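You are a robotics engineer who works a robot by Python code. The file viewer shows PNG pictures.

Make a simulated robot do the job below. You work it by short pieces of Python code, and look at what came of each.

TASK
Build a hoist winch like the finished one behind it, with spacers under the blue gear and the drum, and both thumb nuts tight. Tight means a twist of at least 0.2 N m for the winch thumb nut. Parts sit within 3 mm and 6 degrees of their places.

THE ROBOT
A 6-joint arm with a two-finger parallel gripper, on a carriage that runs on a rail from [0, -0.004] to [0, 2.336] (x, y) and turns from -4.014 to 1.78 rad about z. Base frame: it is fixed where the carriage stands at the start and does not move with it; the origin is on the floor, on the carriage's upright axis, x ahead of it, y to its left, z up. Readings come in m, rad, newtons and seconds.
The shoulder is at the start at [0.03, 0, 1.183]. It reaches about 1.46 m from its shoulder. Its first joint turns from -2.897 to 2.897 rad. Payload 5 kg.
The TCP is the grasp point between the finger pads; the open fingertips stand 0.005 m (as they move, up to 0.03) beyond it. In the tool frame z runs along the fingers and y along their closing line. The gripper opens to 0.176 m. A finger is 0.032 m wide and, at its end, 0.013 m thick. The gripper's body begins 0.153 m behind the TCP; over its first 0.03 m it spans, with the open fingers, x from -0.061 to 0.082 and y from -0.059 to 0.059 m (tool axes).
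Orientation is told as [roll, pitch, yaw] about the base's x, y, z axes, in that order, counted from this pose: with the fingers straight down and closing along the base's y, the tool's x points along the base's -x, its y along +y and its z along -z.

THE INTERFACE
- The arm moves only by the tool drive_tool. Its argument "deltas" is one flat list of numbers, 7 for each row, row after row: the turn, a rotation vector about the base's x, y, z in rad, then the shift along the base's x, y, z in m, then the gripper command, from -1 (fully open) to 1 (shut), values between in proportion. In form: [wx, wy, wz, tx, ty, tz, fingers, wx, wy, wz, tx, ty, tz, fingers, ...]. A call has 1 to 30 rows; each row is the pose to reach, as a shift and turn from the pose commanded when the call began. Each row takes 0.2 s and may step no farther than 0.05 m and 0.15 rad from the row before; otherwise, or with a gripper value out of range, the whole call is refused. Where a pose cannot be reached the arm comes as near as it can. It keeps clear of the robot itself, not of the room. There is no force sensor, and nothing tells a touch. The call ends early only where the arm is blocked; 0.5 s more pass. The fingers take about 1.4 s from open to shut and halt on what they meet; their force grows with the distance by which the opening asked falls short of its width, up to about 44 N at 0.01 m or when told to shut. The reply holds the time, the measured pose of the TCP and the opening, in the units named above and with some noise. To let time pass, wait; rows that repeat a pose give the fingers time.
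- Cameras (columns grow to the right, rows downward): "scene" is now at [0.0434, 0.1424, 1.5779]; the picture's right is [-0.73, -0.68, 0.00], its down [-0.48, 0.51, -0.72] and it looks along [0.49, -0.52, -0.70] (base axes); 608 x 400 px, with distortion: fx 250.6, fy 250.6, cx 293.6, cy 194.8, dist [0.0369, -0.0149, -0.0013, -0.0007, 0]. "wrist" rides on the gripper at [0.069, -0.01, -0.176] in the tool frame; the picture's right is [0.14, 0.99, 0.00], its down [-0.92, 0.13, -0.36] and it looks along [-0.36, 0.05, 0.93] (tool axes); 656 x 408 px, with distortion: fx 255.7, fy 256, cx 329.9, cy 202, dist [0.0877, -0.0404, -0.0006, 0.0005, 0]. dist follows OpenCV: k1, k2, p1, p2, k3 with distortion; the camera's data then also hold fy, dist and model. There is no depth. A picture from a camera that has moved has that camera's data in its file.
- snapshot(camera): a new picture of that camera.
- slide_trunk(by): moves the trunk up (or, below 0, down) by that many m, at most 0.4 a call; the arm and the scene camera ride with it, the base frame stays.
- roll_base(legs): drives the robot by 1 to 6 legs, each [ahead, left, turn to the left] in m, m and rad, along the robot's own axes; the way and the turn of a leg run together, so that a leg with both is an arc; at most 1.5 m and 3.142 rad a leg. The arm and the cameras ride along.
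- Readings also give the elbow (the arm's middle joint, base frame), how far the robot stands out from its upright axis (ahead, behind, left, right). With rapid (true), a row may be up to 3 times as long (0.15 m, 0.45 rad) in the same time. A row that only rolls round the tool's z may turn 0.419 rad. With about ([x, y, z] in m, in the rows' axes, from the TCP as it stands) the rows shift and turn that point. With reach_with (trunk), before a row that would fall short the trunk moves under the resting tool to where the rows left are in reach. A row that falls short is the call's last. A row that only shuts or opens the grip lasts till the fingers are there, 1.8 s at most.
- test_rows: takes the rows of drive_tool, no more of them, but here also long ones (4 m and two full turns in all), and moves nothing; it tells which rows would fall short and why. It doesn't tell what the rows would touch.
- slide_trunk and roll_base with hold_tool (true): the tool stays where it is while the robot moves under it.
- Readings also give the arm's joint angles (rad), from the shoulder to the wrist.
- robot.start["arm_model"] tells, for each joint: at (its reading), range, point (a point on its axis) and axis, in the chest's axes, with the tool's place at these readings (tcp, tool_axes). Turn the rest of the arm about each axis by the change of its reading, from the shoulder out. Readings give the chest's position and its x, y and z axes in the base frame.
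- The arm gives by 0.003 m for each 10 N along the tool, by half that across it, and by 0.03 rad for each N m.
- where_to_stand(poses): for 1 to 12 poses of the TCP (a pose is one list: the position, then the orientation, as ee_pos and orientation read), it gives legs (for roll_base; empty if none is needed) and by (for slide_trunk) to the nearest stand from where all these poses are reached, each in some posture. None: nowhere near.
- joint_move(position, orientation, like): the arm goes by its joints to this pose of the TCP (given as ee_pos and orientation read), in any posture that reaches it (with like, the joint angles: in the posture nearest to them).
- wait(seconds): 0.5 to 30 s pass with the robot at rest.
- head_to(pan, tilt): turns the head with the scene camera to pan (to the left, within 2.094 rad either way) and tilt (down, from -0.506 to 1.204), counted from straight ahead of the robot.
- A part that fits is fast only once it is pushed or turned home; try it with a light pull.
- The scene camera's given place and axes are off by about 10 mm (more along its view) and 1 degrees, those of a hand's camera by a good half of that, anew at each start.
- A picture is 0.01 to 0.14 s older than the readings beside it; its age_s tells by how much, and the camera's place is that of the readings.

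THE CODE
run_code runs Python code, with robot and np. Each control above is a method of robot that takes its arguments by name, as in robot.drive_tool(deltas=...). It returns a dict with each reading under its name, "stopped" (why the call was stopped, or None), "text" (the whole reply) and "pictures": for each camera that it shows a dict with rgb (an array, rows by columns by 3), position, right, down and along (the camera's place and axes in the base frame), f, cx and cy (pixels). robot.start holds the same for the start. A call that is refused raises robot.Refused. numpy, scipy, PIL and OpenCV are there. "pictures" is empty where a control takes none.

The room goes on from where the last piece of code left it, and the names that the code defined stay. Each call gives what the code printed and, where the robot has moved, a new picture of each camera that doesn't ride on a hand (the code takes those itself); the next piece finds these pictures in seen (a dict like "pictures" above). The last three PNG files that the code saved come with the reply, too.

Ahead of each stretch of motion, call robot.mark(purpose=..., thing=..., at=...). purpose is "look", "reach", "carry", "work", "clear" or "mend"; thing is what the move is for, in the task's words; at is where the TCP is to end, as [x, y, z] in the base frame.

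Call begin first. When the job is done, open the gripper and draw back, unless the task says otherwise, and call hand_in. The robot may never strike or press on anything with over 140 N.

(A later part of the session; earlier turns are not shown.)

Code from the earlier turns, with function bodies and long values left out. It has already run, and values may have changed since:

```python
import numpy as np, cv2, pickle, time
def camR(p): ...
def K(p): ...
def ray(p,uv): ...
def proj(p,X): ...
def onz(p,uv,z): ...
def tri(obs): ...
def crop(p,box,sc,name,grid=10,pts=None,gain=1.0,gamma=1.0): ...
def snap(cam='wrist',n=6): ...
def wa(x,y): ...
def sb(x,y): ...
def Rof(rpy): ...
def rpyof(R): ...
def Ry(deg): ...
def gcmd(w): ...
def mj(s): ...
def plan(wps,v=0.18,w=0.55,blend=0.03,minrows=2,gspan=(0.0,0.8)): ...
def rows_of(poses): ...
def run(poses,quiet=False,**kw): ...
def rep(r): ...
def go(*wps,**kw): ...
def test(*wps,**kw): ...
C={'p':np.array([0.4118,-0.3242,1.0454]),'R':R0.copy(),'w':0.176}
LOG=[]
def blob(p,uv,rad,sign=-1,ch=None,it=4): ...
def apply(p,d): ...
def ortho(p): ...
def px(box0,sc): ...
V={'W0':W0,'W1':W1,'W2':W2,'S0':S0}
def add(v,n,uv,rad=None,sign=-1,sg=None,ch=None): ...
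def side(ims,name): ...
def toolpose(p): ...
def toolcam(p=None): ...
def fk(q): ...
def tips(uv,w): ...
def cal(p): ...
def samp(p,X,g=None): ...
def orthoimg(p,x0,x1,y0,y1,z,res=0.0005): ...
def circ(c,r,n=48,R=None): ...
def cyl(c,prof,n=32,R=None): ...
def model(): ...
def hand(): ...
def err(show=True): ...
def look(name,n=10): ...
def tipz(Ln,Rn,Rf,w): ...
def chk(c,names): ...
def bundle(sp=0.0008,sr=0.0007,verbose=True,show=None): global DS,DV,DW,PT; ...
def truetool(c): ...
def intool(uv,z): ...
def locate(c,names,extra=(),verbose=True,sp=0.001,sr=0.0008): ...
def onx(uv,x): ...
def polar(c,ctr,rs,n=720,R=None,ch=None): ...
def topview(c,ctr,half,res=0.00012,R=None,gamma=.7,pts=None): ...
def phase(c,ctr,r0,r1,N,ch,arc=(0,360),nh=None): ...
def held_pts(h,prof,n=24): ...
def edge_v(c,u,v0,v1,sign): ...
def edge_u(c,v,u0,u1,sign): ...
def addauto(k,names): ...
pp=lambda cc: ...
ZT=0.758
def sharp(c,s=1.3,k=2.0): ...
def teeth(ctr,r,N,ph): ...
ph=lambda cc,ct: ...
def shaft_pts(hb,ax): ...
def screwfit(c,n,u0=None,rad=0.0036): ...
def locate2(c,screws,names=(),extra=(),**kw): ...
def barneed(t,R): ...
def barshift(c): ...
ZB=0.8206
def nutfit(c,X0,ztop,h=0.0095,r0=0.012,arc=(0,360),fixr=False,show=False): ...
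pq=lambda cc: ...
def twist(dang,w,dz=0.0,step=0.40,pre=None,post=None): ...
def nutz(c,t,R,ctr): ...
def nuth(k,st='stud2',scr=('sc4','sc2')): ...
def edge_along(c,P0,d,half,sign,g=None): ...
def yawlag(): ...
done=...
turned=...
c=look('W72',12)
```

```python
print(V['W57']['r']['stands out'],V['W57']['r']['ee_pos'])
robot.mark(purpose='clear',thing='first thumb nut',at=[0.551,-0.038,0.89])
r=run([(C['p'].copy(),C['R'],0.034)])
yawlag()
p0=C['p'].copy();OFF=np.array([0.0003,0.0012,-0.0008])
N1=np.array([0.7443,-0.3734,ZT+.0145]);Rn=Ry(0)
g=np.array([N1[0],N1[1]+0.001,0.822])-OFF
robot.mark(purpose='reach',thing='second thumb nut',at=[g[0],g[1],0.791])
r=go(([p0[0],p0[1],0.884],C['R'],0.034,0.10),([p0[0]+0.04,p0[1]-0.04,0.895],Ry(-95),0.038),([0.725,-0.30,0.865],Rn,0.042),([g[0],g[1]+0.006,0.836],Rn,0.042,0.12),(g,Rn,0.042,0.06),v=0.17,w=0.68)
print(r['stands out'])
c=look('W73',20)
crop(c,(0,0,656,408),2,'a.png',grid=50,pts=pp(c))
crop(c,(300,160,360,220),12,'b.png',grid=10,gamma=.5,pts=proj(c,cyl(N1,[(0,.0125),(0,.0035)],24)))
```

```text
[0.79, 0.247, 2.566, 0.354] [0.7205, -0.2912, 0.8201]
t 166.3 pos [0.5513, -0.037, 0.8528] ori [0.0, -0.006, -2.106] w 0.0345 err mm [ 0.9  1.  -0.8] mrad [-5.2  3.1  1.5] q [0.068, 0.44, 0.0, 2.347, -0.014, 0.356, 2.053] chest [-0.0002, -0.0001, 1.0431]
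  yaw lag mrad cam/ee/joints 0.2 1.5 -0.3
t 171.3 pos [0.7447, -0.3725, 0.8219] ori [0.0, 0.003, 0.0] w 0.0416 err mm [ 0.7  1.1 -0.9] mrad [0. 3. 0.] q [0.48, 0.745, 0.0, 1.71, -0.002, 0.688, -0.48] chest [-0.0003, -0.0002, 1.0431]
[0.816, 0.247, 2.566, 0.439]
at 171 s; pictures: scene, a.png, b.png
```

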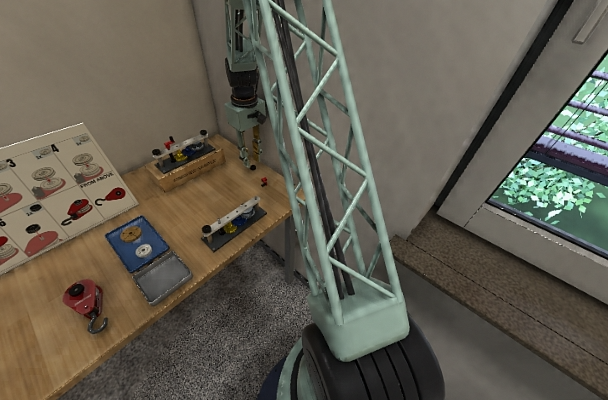

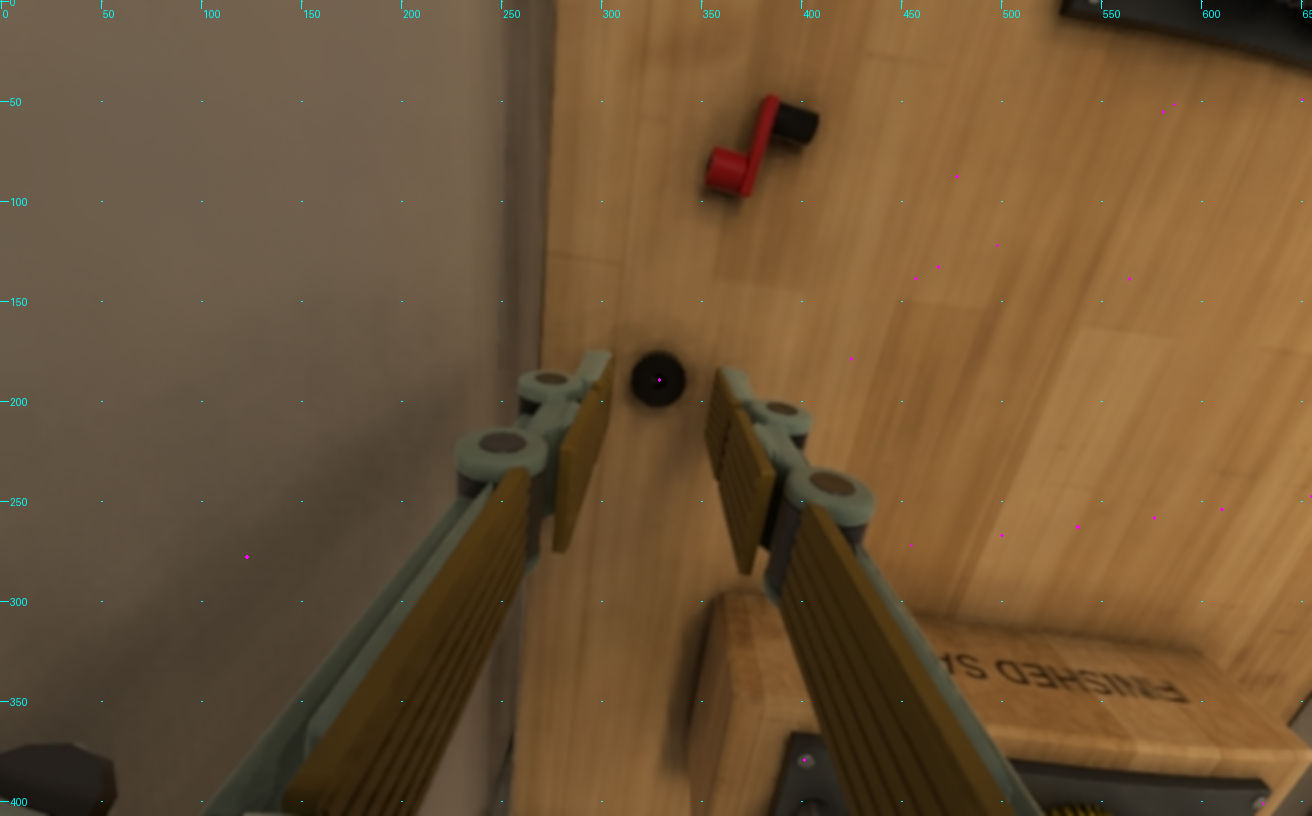

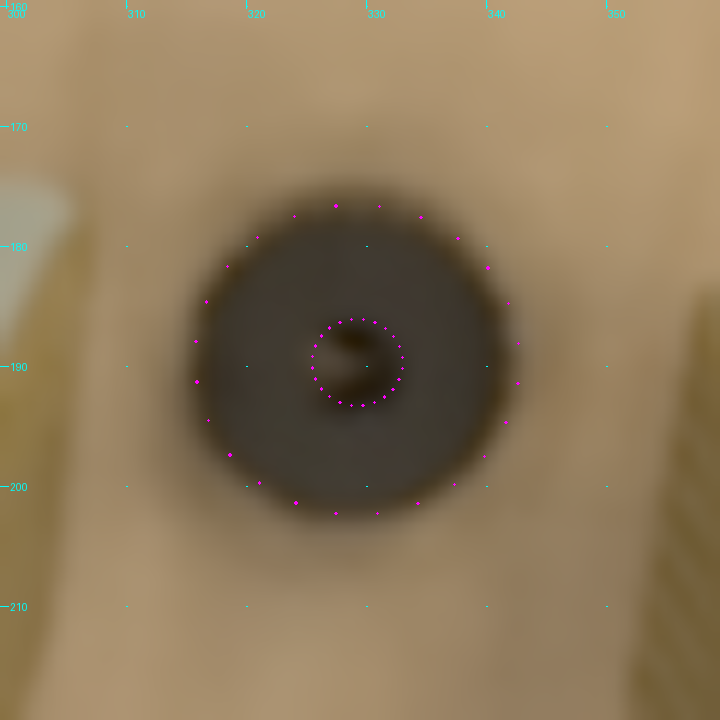

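```python
c73,t,R=locate(c,['ssc1'],extra=[('nut1',(328.8,190.0),.3)])
d=np.array([N1[0],N1[1],0.7915])-t;print(d*1e3)
r=go((C['p']+d*[1,0.7,1],Rn,0.040),v=0.06)
c=look('W74',12);t74=truetool(c)[0];print(t74*1e3)
r=run([(C['p'].copy(),Rn,0.0)])
c=look('W75',16);t75=truetool(c)[0];print(t75*1e3)
def topface(c,z,x0=(0.0005,0.0)):
    tc=toolcam(c);x=np.array([x0[0],x0[1],z])
    for it in range(2):
        e=lambda a:edge_along(tc,x+np.array([np.cos(a),np.sin(a),0])*.0122,np.array([np.cos(a),np.sin(a),0]),.0012,1)
        n=np.mean([e(a) for a in np.radians(np.arange(-25,26,5))]);f=np.mean([e(a) for a in np.radians(np.arange(155,206,5))])
        x[0]+=(n-f)/2
    return x,n,f
print('first nut for comparison',topface(cal(V['W59']),0.0195))
zt=(t74[2]+t75[2]+2*r['ee_pos'][2]+0.0008)/4-N1[2];h,n_,f_=topface(c,zt);h[1]=0.0001;print(h*1e3,n_,f_);hb=h+[0,0,.0145]
crop(c,(300,170,360,230),10,'b.png',grid=10,gamma=.5,pts=held_pts(h,[(0,.0125),(0,.0035)]))
assert 0.025<r['grip_width']<0.027
Rn=Ry(141);OFF=np.array([0.0007,0.0012,-0.0006])
g=PT['stud1']+[0,0,0.003]-Rn@hb-OFF;print(g)
robot.mark(purpose='carry',thing='second thumb nut',at=list(g))
p0=C['p'].copy()
r=go(([p0[0],p0[1]+0.006,0.815],Ry(0),0,0.1),([0.725,-0.315,0.85],Ry(0),0),([0.64,-0.25,0.885],Ry(70),0),([g[0]+0.012,g[1]-0.002,0.888],Ry(136),0),([g[0],g[1],0.881],Rn,0,0.08),(g,Rn,0,0.03),v=0.16,w=0.7)
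c=look('W76',20)
crop(c,(0,0,656,408),2,'a.png',grid=50,pts=pq(c))
```

```text
loc [ 744.6  -373.13  822.45] true-cmd [ 0.6   0.47 -0.35] rot [-0.5  1.3 -0.9] ssc1[-0.1  0. ] nut1[ 1.2 -0.2]
[ -0.29761309  -0.27290427 -30.95206106]
t 173.0 pos [0.7442, -0.3724, 0.7927] ori [0.0, 0.005, 0.0] w 0.0409 err mm [0.5 1.4 0.9] mrad [0. 5. 0.] q [0.48, 0.778, 0.0, 1.719, -0.002, 0.646, -0.478] chest [-0.0003, -0.0001, 1.0432]
[ 744.99321501 -372.42353459  792.53976932]
t 173.8 pos [0.7441, -0.3724, 0.7925] ori [0.0, 0.005, 0.0] w 0.0258 err mm [0.4 1.4 0.7] mrad [0. 5. 0.] q [0.48, 0.778, 0.0, 1.721, -0.002, 0.646, -0.478] chest [-0.0003, -0.0001, 1.0431]
[ 744.89632477 -372.42309275  792.34100451]
first nut for comparison (array([0.00030052, 0.        , 0.0195    ]), np.float64(0.0005400288404266631), np.float64(0.0005508131485699408))
[-0.57678238  0.1        20.17019346] 0.0003433177055921337 0.0010120771100714965
[ 0.5513262  -0.23047621  0.87043259]
t 179.3 pos [0.5513, -0.2303, 0.8692] ori [-0.001, 0.001, 2.459] w 0.0258 err mm [-0.   0.2 -1.2] mrad [ 0.1 -1.4 -1.9] q [0.415, 0.454, 0.0, 2.241, -0.002, 0.445, -2.871] chest [-0.0004, -0.0001, 1.0432]
at 179 s; pictures: scene, b.png, a.png
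```

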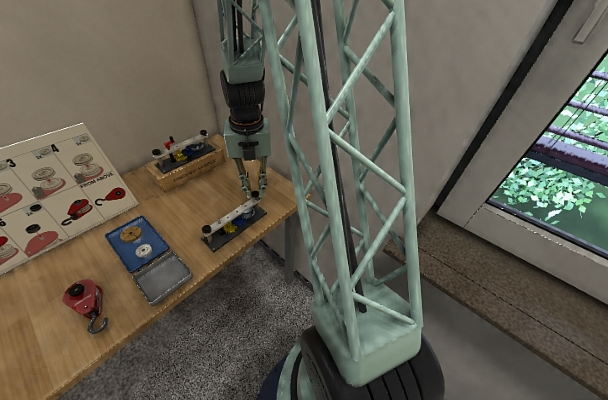

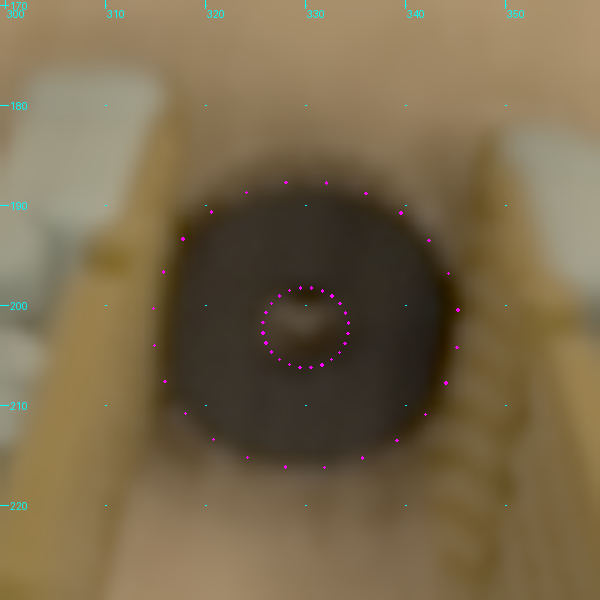

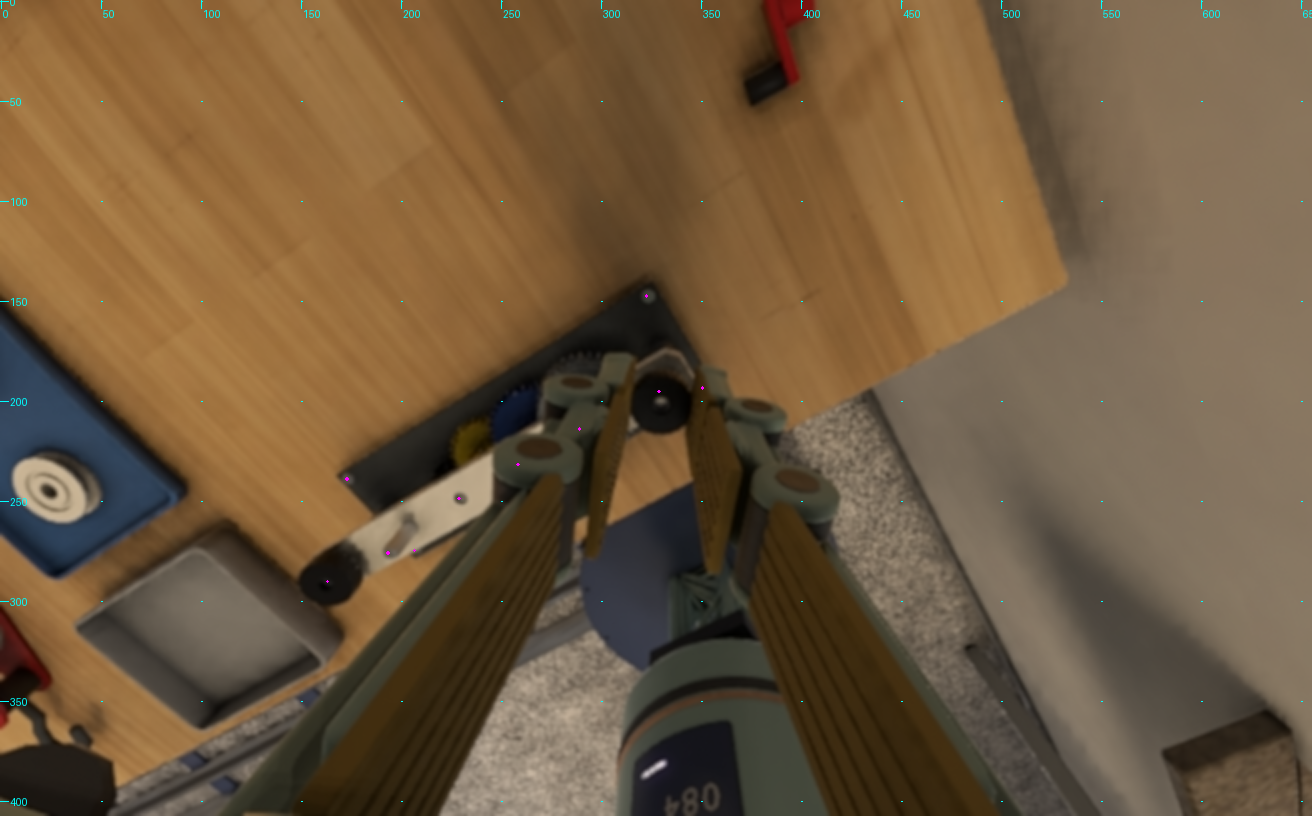

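```python
c2,t,R=locate2(c,['sc4','sc2'],['hp3'])
print(topface(c,h[2]),'first nut',topface(cal(V['W60']),0.0195))
side([crop(cal(V['W60']),(305,170,355,225),12,None,grid=10,gamma=.5,pts=held_pts(np.array([.00065,.00013,.0195]),[(0,.0125),(0,.0035)])),crop(c,(305,170,355,225),12,None,grid=10,gamma=.5,pts=held_pts(h,[(0,.0125),(0,.0035)]))],'b.png')
print('need',(PT['stud1']-(t+R@hb))*1e3)
```

```text
loc [ 551.63 -229.35  868.64] true-cmd [ 0.3   1.13 -1.79] rot [ 0.4 -1.5 -1.1] hp3[0.1 0. ] sc4[-0.  0.] sc2[-0.1 -0. ]
(array([-0.00018446,  0.        ,  0.02017019]), np.float64(0.0010503554129160932), np.float64(0.001123945141569926)) first nut (array([0.00133031, 0.        , 0.0195    ]), np.float64(0.001589917507637189), np.float64(0.0013215936536729604))
need [ 0.3434177   0.05548529 -1.80550239]
at 179 s; pictures: b.png
```

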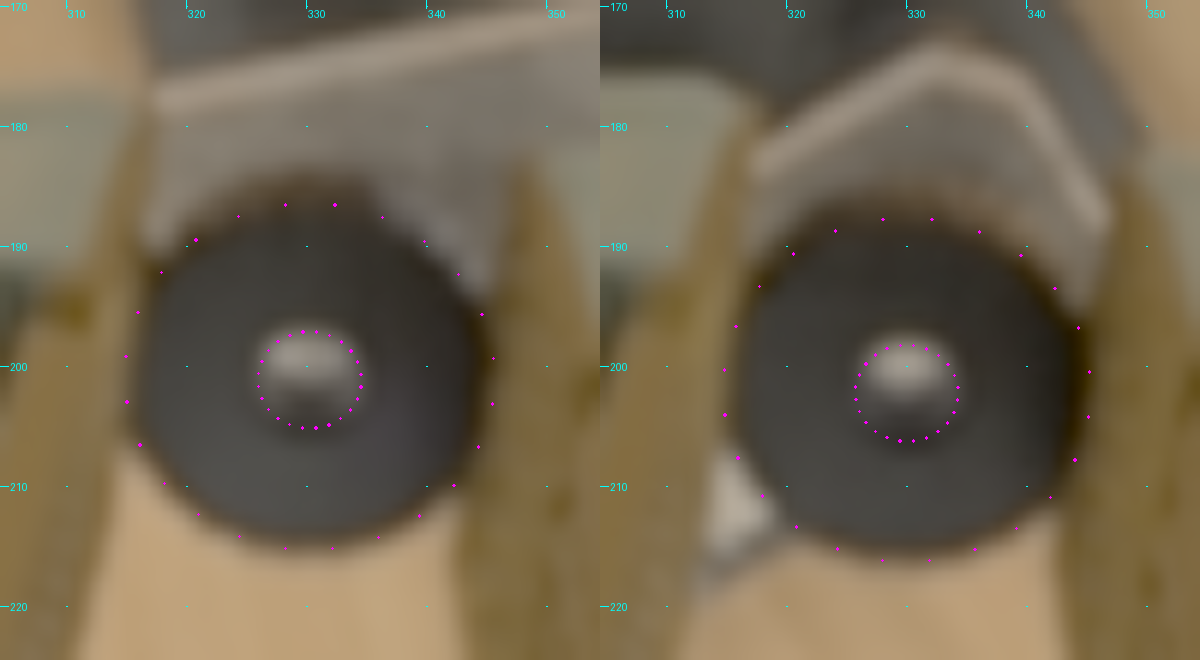

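```python
h[0]=-0.0004;hb=h+[0,0,.0145]
robot.mark(purpose='work',thing='second thumb nut',at=[g[0],g[1],0.854])
p0=C['p'].copy()
r=go((p0+[0.0001,0.0001,-0.0118],Rn,0,0.012))
c=look('W77',12);c2,t,R=locate2(c,['sc4','sc2'],['hp3'])
zb=(t+R@hb)[2];print('nut bottom',(t+R@hb)*1e3,topface(c,h[2]))
def nuth1(k):
    cc,tt,RR=locate2(cal(V[k]),['sc2']+(['sc4'] if k in A1 else []),['hp3'] if k in A1 else [],verbose=False)
    S=PT['stud1'];X=np.array([S[0],S[1],0.836]);a0=np.arctan2(*(cc['position']-S)[1::-1])
    ef=np.mean([edge_along(cc,X+d*.0125,d,.002,1) for d in [np.array([np.cos(a),np.sin(a),0]) for a in a0+np.pi+np.radians(np.arange(-20,21,5))]])
    print(k,'tcp z',round(tt[2]*1e3,2),'nut far edge',round(ef*1e3,2))
A1={'W77'};nuth1('W77')
ims=[crop(c,(300,165,360,225),10,None,grid=10,gamma=.5,pts=held_pts(h,[(0,.0125),(0,.0035)]))]
if zb<0.8255:
    r=twist(-5.74,0.021,dz=-0.0008,pre=0.021);yawlag()
    c=look('W78',12);crop(c,(0,0,656,408),2,'a.png',grid=50,pts=pq(c))
    ims.append(crop(c,(300,165,360,225),10,None,grid=10,gamma=.5,pts=held_pts(h,[(0,.0125),(0,.0035)])))
side(ims,'b.png')
```

```text
t 181.0 pos [0.5499, -0.2299, 0.8586] ori [0.001, 0.0, 2.459] w 0.0258 err mm [-1.5  0.5 -0. ] mrad [-0.8  0.6 -1.9] q [0.414, 0.471, 0.0, 2.246, -0.005, 0.424, -2.868] chest [-0.0004, -0.0001, 1.0432]
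loc [ 552.21 -229.33  858.15] true-cmd [ 0.79  1.05 -0.49] rot [-0.7  1.3 -1.7] hp3[ 0.2 -0. ] sc4[-0.1  0. ] sc2[-0.1 -0. ]
nut bottom [ 551.7927172  -229.18171945  823.47720933] (array([-0.0003528 ,  0.        ,  0.02017019]), np.float64(0.0008383627240817431), np.float64(0.0009352997413121859))
W77 tcp z 858.15 nut far edge 1.1
t 185.7 pos [0.5511, -0.2297, 0.8576] ori [0.0, 0.007, 3.01] w 0.0258 err mm [-0.3  0.7 -0.2] mrad [-0.9 -6.9  5.9] q [0.415, 0.471, 0.0, 2.251, 0.003, 0.414, 2.852] chest [-0.0005, 0.0, 1.0432]
  yaw lag mrad cam/ee/joints 6.3 5.9 9.5
at 186 s; pictures: scene, a.png, b.png
```

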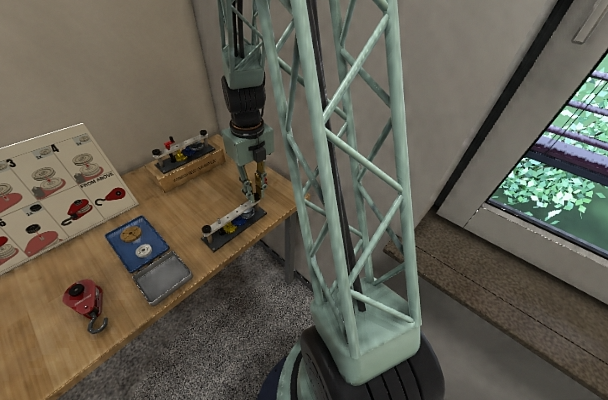

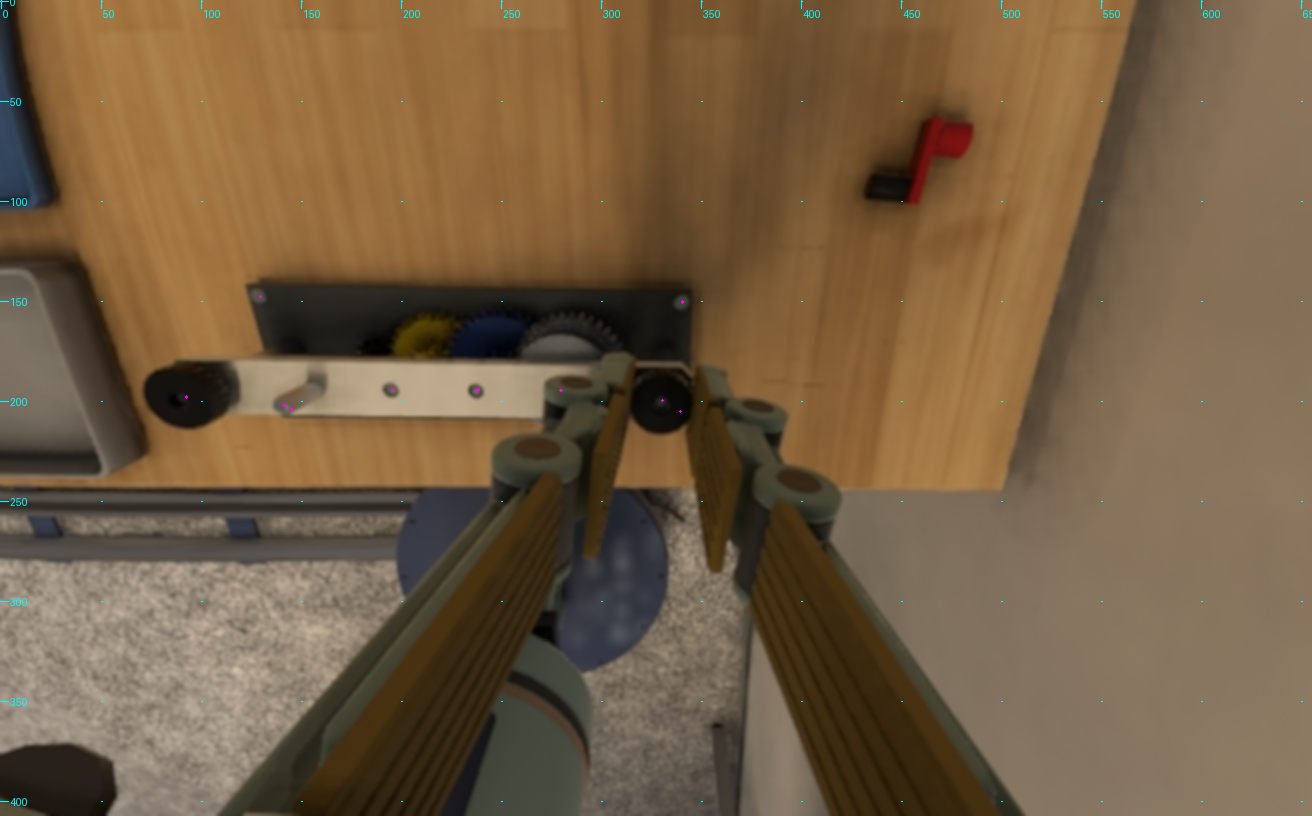

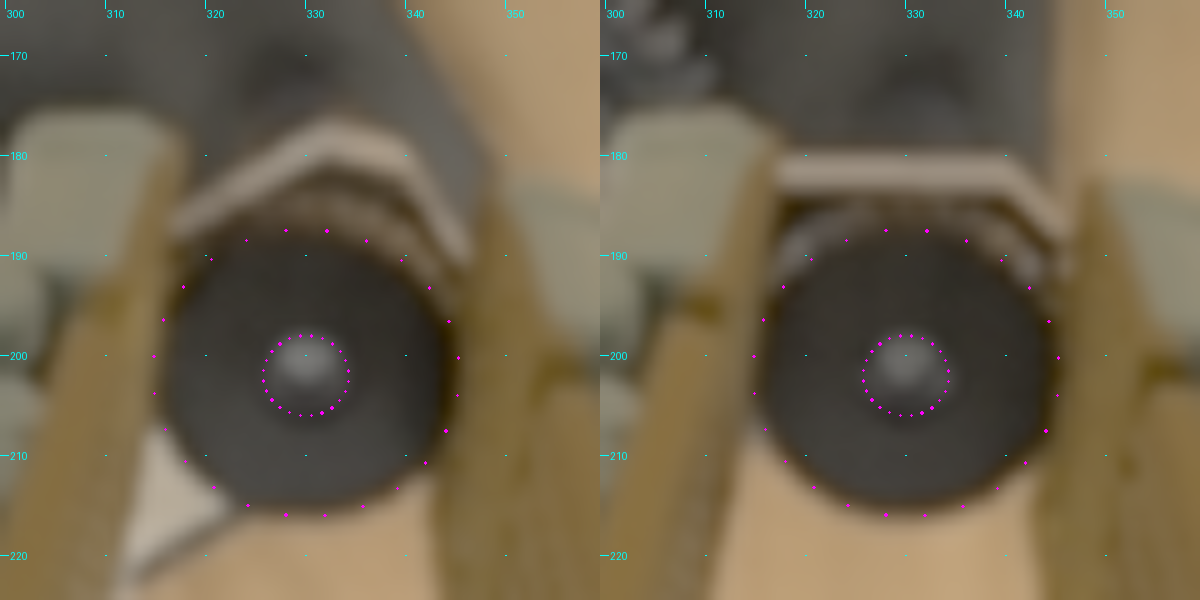

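```python
def nuthB(k):
    cc,tt,RR=locate2(cal(V[k]),['sc4','sc2'],['hp2','hp3'],verbose=False)
    S=PT['stud1'];ex=np.array([1.,0,0])
    eb=np.mean([edge_along(cc,np.array([S[0]+.012,S[1]+dy,0.8126]),ex,.002,-1) for dy in(.006,.003,0,-.003)])
    X=np.array([S[0],S[1],0.836]);a0=np.arctan2(*(cc['position']-S)[1::-1])
    ef=np.mean([edge_along(cc,X+d*.012,d,.002,1) for d in [np.array([np.cos(a),np.sin(a),0]) for a in a0+np.pi+np.radians(np.arange(-25,26,5))]])
    tan=(np.linalg.norm((cc['position']-X)[:2])+.012)/(cc['position']-X)[2]
    print(k,'tcp z',round(tt[2]*1e3,2),'bar edge',round(eb*1e3,2),'nut far edge',round(ef*1e3,2),'rel height',round((ef+eb)/tan*1e3,2))
nuthB('W78')
r=twist(5.74,0.033,pre=0.033);yawlag()
r=twist(-5.74,0.021,dz=-0.0008,pre=0.021);yawlag()
c=look('W79',12);nuthB('W79')
side([crop(cal(V[k]),(300,165,360,225),10,None,grid=10,gamma=.5,pts=held_pts(h,[(0,.0125),(0,.0035)])) for k in('W78','W79')],'b.png')
```

```text
W78 tcp z 856.95 bar edge -0.12 nut far edge 1.16 rel height 2.4
t 190.6 pos [0.5508, -0.2291, 0.8572] ori [0.002, 0.001, 2.464] w 0.0329 err mm [-0.6  1.3 -0.6] mrad [-2.2  0.5  3.1] q [0.414, 0.473, 0.0, 2.244, -0.005, 0.422, -2.875] chest [-0.0003, -0.0001, 1.0431]
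  yaw lag mrad cam/ee/joints 3.5 3.1 4.8
t 196.4 pos [0.5527, -0.2298, 0.8544] ori [-0.001, 0.0, 3.005] w 0.0258 err mm [ 1.3  0.6 -2.6] mrad [ 1.  -0.1  0.9] q [0.415, 0.476, 0.0, 2.246, 0.0, 0.421, 2.862] chest [-0.0001, -0.0002, 1.0431]
  yaw lag mrad cam/ee/joints 0.0 0.9 2.2
W79 tcp z 855.11 bar edge -0.18 nut far edge 0.83 rel height 1.45
at 196 s; pictures: scene, b.png
```

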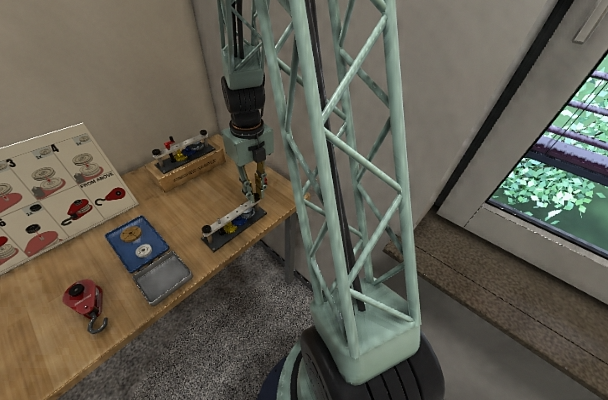

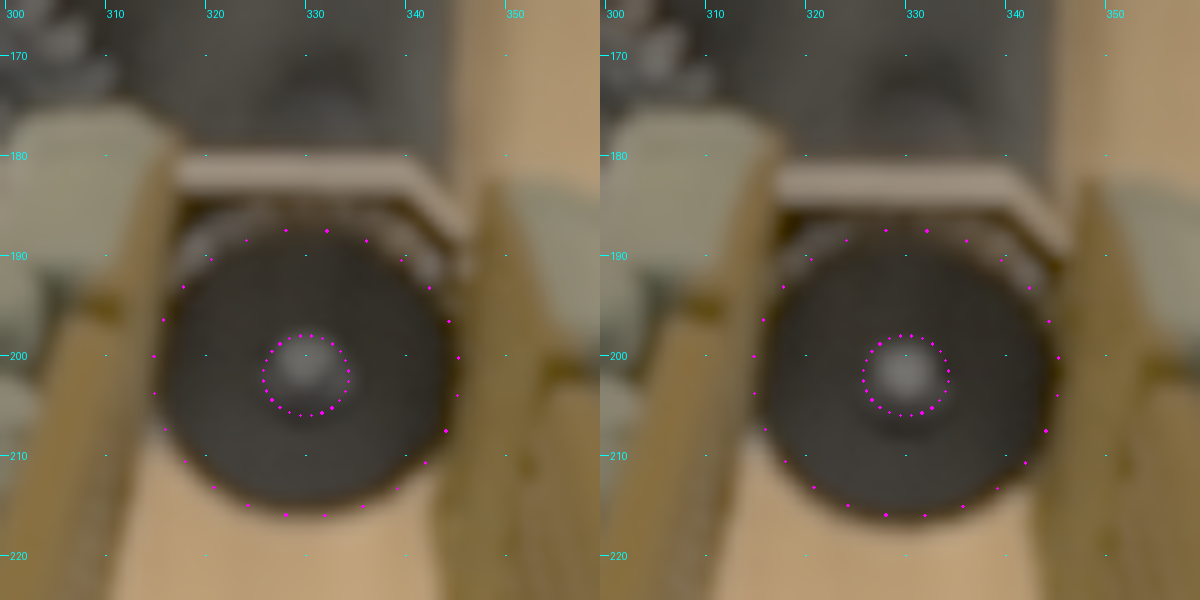

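```python
for k in('W80','W81'):
    r=twist(5.74,0.033,pre=0.033)
    r=twist(-5.74,0.021,dz=-0.0008,pre=0.021);lag=yawlag()
    c=look(k,12);nuthB(k)
    if r['grip_width']<0.0255 and lag>0.003: break
side([crop(cal(V[k]),(300,165,360,225),10,None,grid=10,gamma=.5,pts=held_pts(h,[(0,.0125),(0,.0035)])) for k in('W80','W81') if k in V],'b.png')
```

```text
t 202.0 pos [0.5519, -0.2299, 0.8565] ori [0.0, 0.0, 2.463] w 0.0329 err mm [ 0.5  0.5 -0.5] mrad [0.  0.  2.1] q [0.415, 0.475, 0.0, 2.246, 0.0, 0.421, -2.876] chest [-0.0003, -0.0001, 1.0431]
t 206.8 pos [0.5511, -0.2297, 0.8547] ori [-0.002, -0.001, 3.003] w 0.0261 err mm [-0.3  0.7 -1.5] mrad [ 2.1  0.7 -1.1] q [0.415, 0.476, 0.0, 2.248, 0.0, 0.419, 2.864] chest [-0.0003, -0.0001, 1.0431]
  yaw lag mrad cam/ee/joints -1.2 -1.1 0.2
W80 tcp z 854.64 bar edge -0.14 nut far edge 0.32 rel height 0.41
t 211.8 pos [0.5507, -0.2309, 0.8545] ori [0.0, -0.001, 2.464] w 0.0327 err mm [-0.7 -0.5 -1.7] mrad [0.6 0.8 3.1] q [0.417, 0.476, 0.0, 2.246, -0.002, 0.419, -2.88] chest [-0.0003, -0.0002, 1.0431]
t 217.3 pos [0.5527, -0.2292, 0.854] ori [-0.002, 0.003, 3.003] w 0.0256 err mm [ 1.3  1.2 -1.4] mrad [ 1.6 -3.2 -1.1] q [0.417, 0.478, 0.0, 2.25, 0.009, 0.414, 2.854] chest [-0.0002, -0.0001, 1.0431]
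  yaw lag mrad cam/ee/joints 0.2 -1.1 -0.0
W81 tcp z 853.77 bar edge -0.31 nut far edge -0.04 rel height -0.78
at 217 s; pictures: scene, b.png
```

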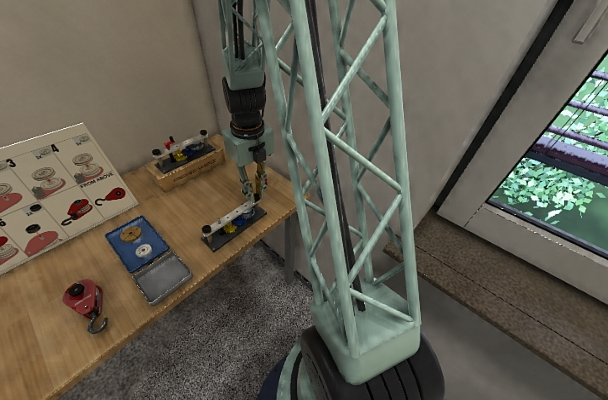

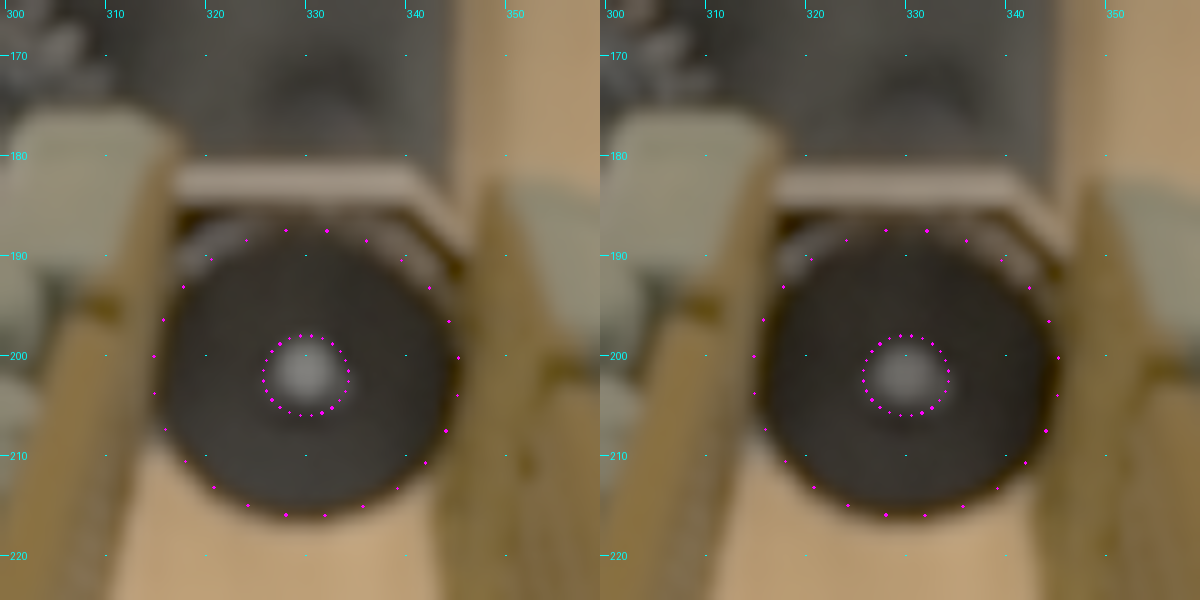

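```python
r=twist(5.74,0.033,pre=0.033)
turned=0
for i,a in enumerate((2.6,1.2,1.0)):
    r=twist(-a,0.021,dz=-0.00008*a,pre=0.021 if i==0 else None,step=0.3);turned+=a
    if yawlag()>0.005: break
c=look('W82',12)
crop(c,(290,160,370,235),9,'b.png',grid=10,gamma=.5);print(turned)
```

```text
t 223.2 pos [0.5529, -0.2288, 0.8539] ori [-0.001, 0.0, 2.463] w 0.033 err mm [ 1.5  1.6 -1.5] mrad [ 0.8 -0.6  2.1] q [0.415, 0.478, 0.0, 2.248, 0.003, 0.415, -2.88] chest [-0.0003, -0.0001, 1.0431]
t 226.2 pos [0.5504, -0.2301, 0.8527] ori [-0.001, -0.004, -0.14] w 0.0251 err mm [-1.   0.3 -2.5] mrad [-1.5 -3.8 -0.9] q [0.417, 0.478, 0.0, 2.251, 0.003, 0.41, -0.279] chest [-0.0005, -0.0001, 1.0432]
  yaw lag mrad cam/ee/joints -3.1 -0.9 -1.5
t 228.2 pos [0.5506, -0.2302, 0.8526] ori [0.001, 0.002, -1.34] w 0.026 err mm [-0.8  0.2 -2.5] mrad [ 2.2 -0.5 -0.9] q [0.417, 0.478, 0.0, 2.25, 0.007, 0.414, 0.916] chest [-0.0003, -0.0002, 1.0431]
  yaw lag mrad cam/ee/joints 0.0 -0.9 -0.2
t 229.8 pos [0.5507, -0.2302, 0.8526] ori [-0.002, 0.0, -2.337] w 0.0257 err mm [-0.7  0.2 -2.4] mrad [1.4 1.4 2.1] q [0.415, 0.48, 0.0, 2.248, 0.003, 0.415, 1.918] chest [-0.0002, -0.0003, 1.0431]
  yaw lag mrad cam/ee/joints 1.8 2.1 3.5
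4.8
at 230 s; pictures: scene, b.png
```

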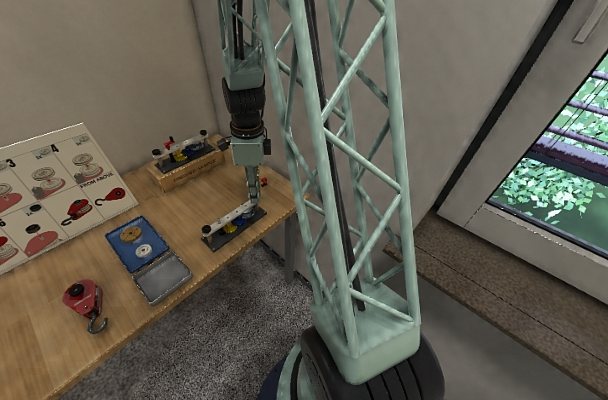

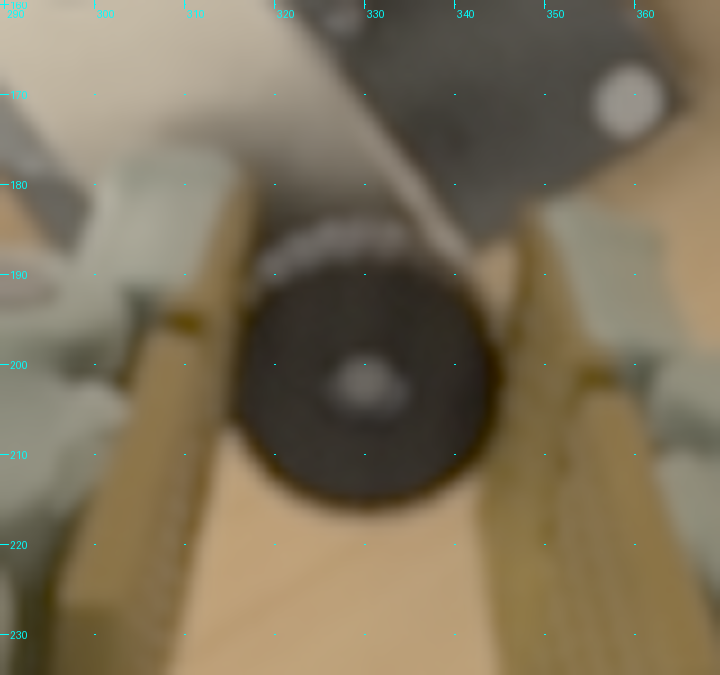

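```python
r=twist(-0.85,0.0175,pre=0.0175,step=0.15)
yawlag()
c=look('W83',12);nuthB('W83')
crop(c,(290,160,370,235),9,'b.png',grid=10,gamma=.5)
```

```text
t 232.7 pos [0.5517, -0.2294, 0.8529] ori [0.001, -0.001, 3.096] w 0.026 err mm [ 0.3  1.  -2.1] mrad [-1.   1.   1.9] q [0.414, 0.48, 0.0, 2.248, -0.002, 0.415, 2.775] chest [-0.0, -0.0003, 1.0431]
  yaw lag mrad cam/ee/joints 1.7 1.9 2.0
W83 tcp z 852.69 bar edge -0.2 nut far edge -0.2 rel height -0.88
at 233 s; pictures: scene, b.png
```

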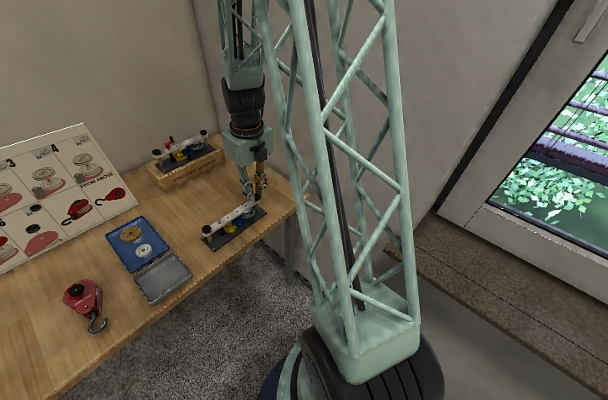

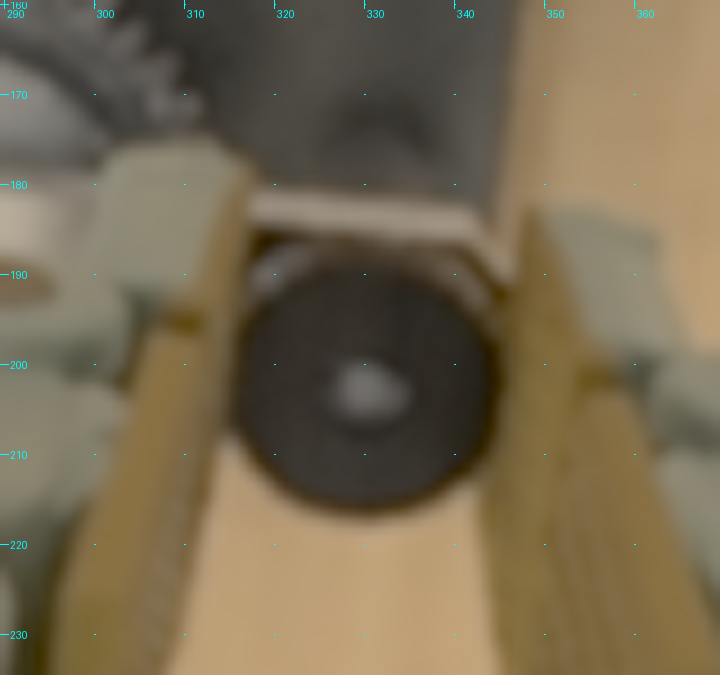

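```python
r=twist(4.8,0.033,pre=0.033)
turned=0
for i,a in enumerate((1.2,1.2,1.2,1.2)):
    r=twist(-a,0.0175,dz=-0.0001*a,pre=0.0175 if i==0 else None,step=0.22);turned+=a
    if yawlag()>0.009: break
c=look('W84',12)
crop(c,(290,160,370,235),9,'b.png',grid=10,gamma=.5);print(turned)
```

```text
t 238.0 pos [0.5519, -0.2299, 0.8552] ori [-0.001, -0.002, 1.61] w 0.0328 err mm [0.5 0.5 0.2] mrad [ 2.  -0.9 -0.9] q [0.417, 0.476, 0.0, 2.248, 0.005, 0.417, -2.032] chest [-0.0004, -0.0001, 1.0431]
t 240.6 pos [0.5519, -0.2301, 0.8527] ori [-0.002, 0.004, 0.412] w 0.0259 err mm [ 0.5  0.3 -2.2] mrad [-3.4  2.9  1.1] q [0.412, 0.48, 0.0, 2.246, -0.01, 0.417, -0.813] chest [-0.0002, -0.0001, 1.0431]
  yaw lag mrad cam/ee/joints -0.9 1.1 -0.7
t 243.1 pos [0.5517, -0.2304, 0.8524] ori [0.0, -0.001, -0.785] w 0.0259 err mm [ 0.3 -0.  -2.4] mrad [-0.7 -0.7  4.1] q [0.415, 0.48, 0.0, 2.25, 0.0, 0.414, 0.372] chest [-0.0002, -0.0003, 1.0431]
  yaw lag mrad cam/ee/joints 2.7 4.1 2.2
t 245.7 pos [0.5516, -0.2302, 0.8528] ori [-0.001, 0.017, -1.985] w 0.0259 err mm [ 0.2  0.2 -1.9] mrad [16.  -6.   4.1] q [0.422, 0.478, 0.0, 2.25, 0.037, 0.414, 1.529] chest [-0.0004, -0.0006, 1.0431]
  yaw lag mrad cam/ee/joints 3.2 4.1 4.3
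t 247.8 pos [0.5528, -0.2295, 0.8539] ori [0.0, 0.001, 3.098] w 0.0258 err mm [ 1.4  0.9 -0.7] mrad [-0.  -1.   3.9] q [0.415, 0.48, 0.0, 2.248, 0.0, 0.414, 2.77] chest [-0.0, -0.0001, 1.0431]
  yaw lag mrad cam/ee/joints 4.4 3.9 4.2
4.8
at 248 s; pictures: scene, b.png
```

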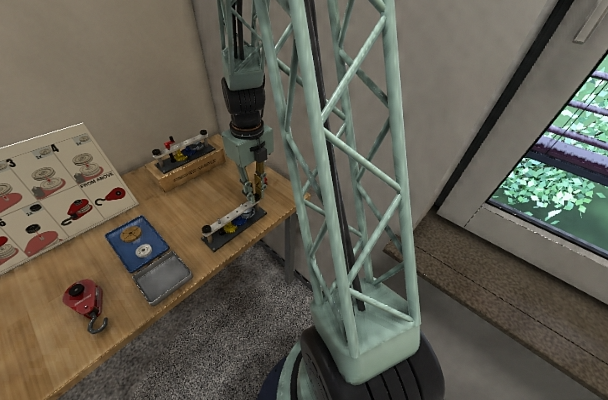

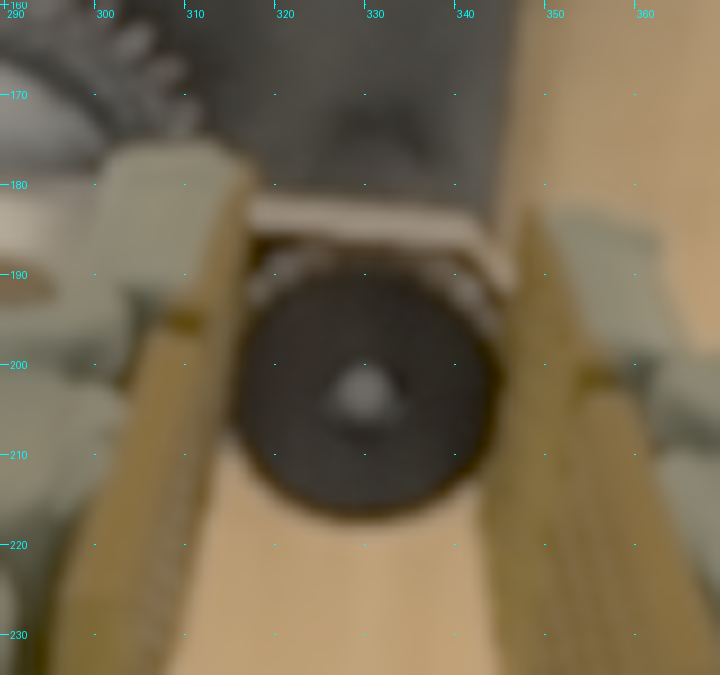

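```python
V['W84']['rgb']=snap('wrist',40)['rgb']
for k in('W78','W79','W80','W81','W83','W84'): nuthB(k)
side([crop(cal(V[k]),(312,178,348,222),11,None,grid=0,gamma=.45) for k in('W80','W81','W83','W84')],'a.png')
c84,t,R=locate2(cal(V['W84']),['sc4','sc2'],['hp2','hp3'])
side([crop(c84,(55,150,135,225),9,None,grid=10,gamma=.5,pts=proj(c84,cyl([*PT['stud2'][:2],0],[(ZB+.0145,.0125),(ZB+.0145,.0035)],24))),crop(c84,(290,160,370,235),9,None,grid=10,gamma=.5,pts=proj(c84,cyl([*PT['stud1'][:2],0],[(ZB+.0145,.0125),(ZB+.0145,.0035)],24)))],'b.png')
s=apply(ortho(snap('scene',40)),DS)
crop(s,(190,185,280,255),14,'c.png',grid=10,gamma=.6,pts=proj(s,np.vstack([cyl([*PT[n][:2],0],[(ZB+.0145,.0125)],12) for n in('stud1','stud2')])))
for l in LOG[-3:]: print(l[0])
```

```text
W78 tcp z 856.95 bar edge -0.12 nut far edge 1.16 rel height 2.4
W79 tcp z 855.11 bar edge -0.18 nut far edge 0.83 rel height 1.45
W80 tcp z 854.64 bar edge -0.14 nut far edge 0.32 rel height 0.41
W81 tcp z 853.77 bar edge -0.31 nut far edge -0.04 rel height -0.78
W83 tcp z 852.69 bar edge -0.2 nut far edge -0.2 rel height -0.88
W84 tcp z 853.03 bar edge -0.07 nut far edge -0.32 rel height -0.86
loc [ 553.2  -229.21  853.03] true-cmd [ 1.78  1.16 -1.54] rot [-0.2  1.1  4.6] hp2[ 0.1 -0.3] hp3[0.1 0.2] sc4[-0.1  0. ] sc2[-0.1  0. ]
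173.8
179.3
181.0
at 248 s; pictures: a.png, b.png, c.png
```

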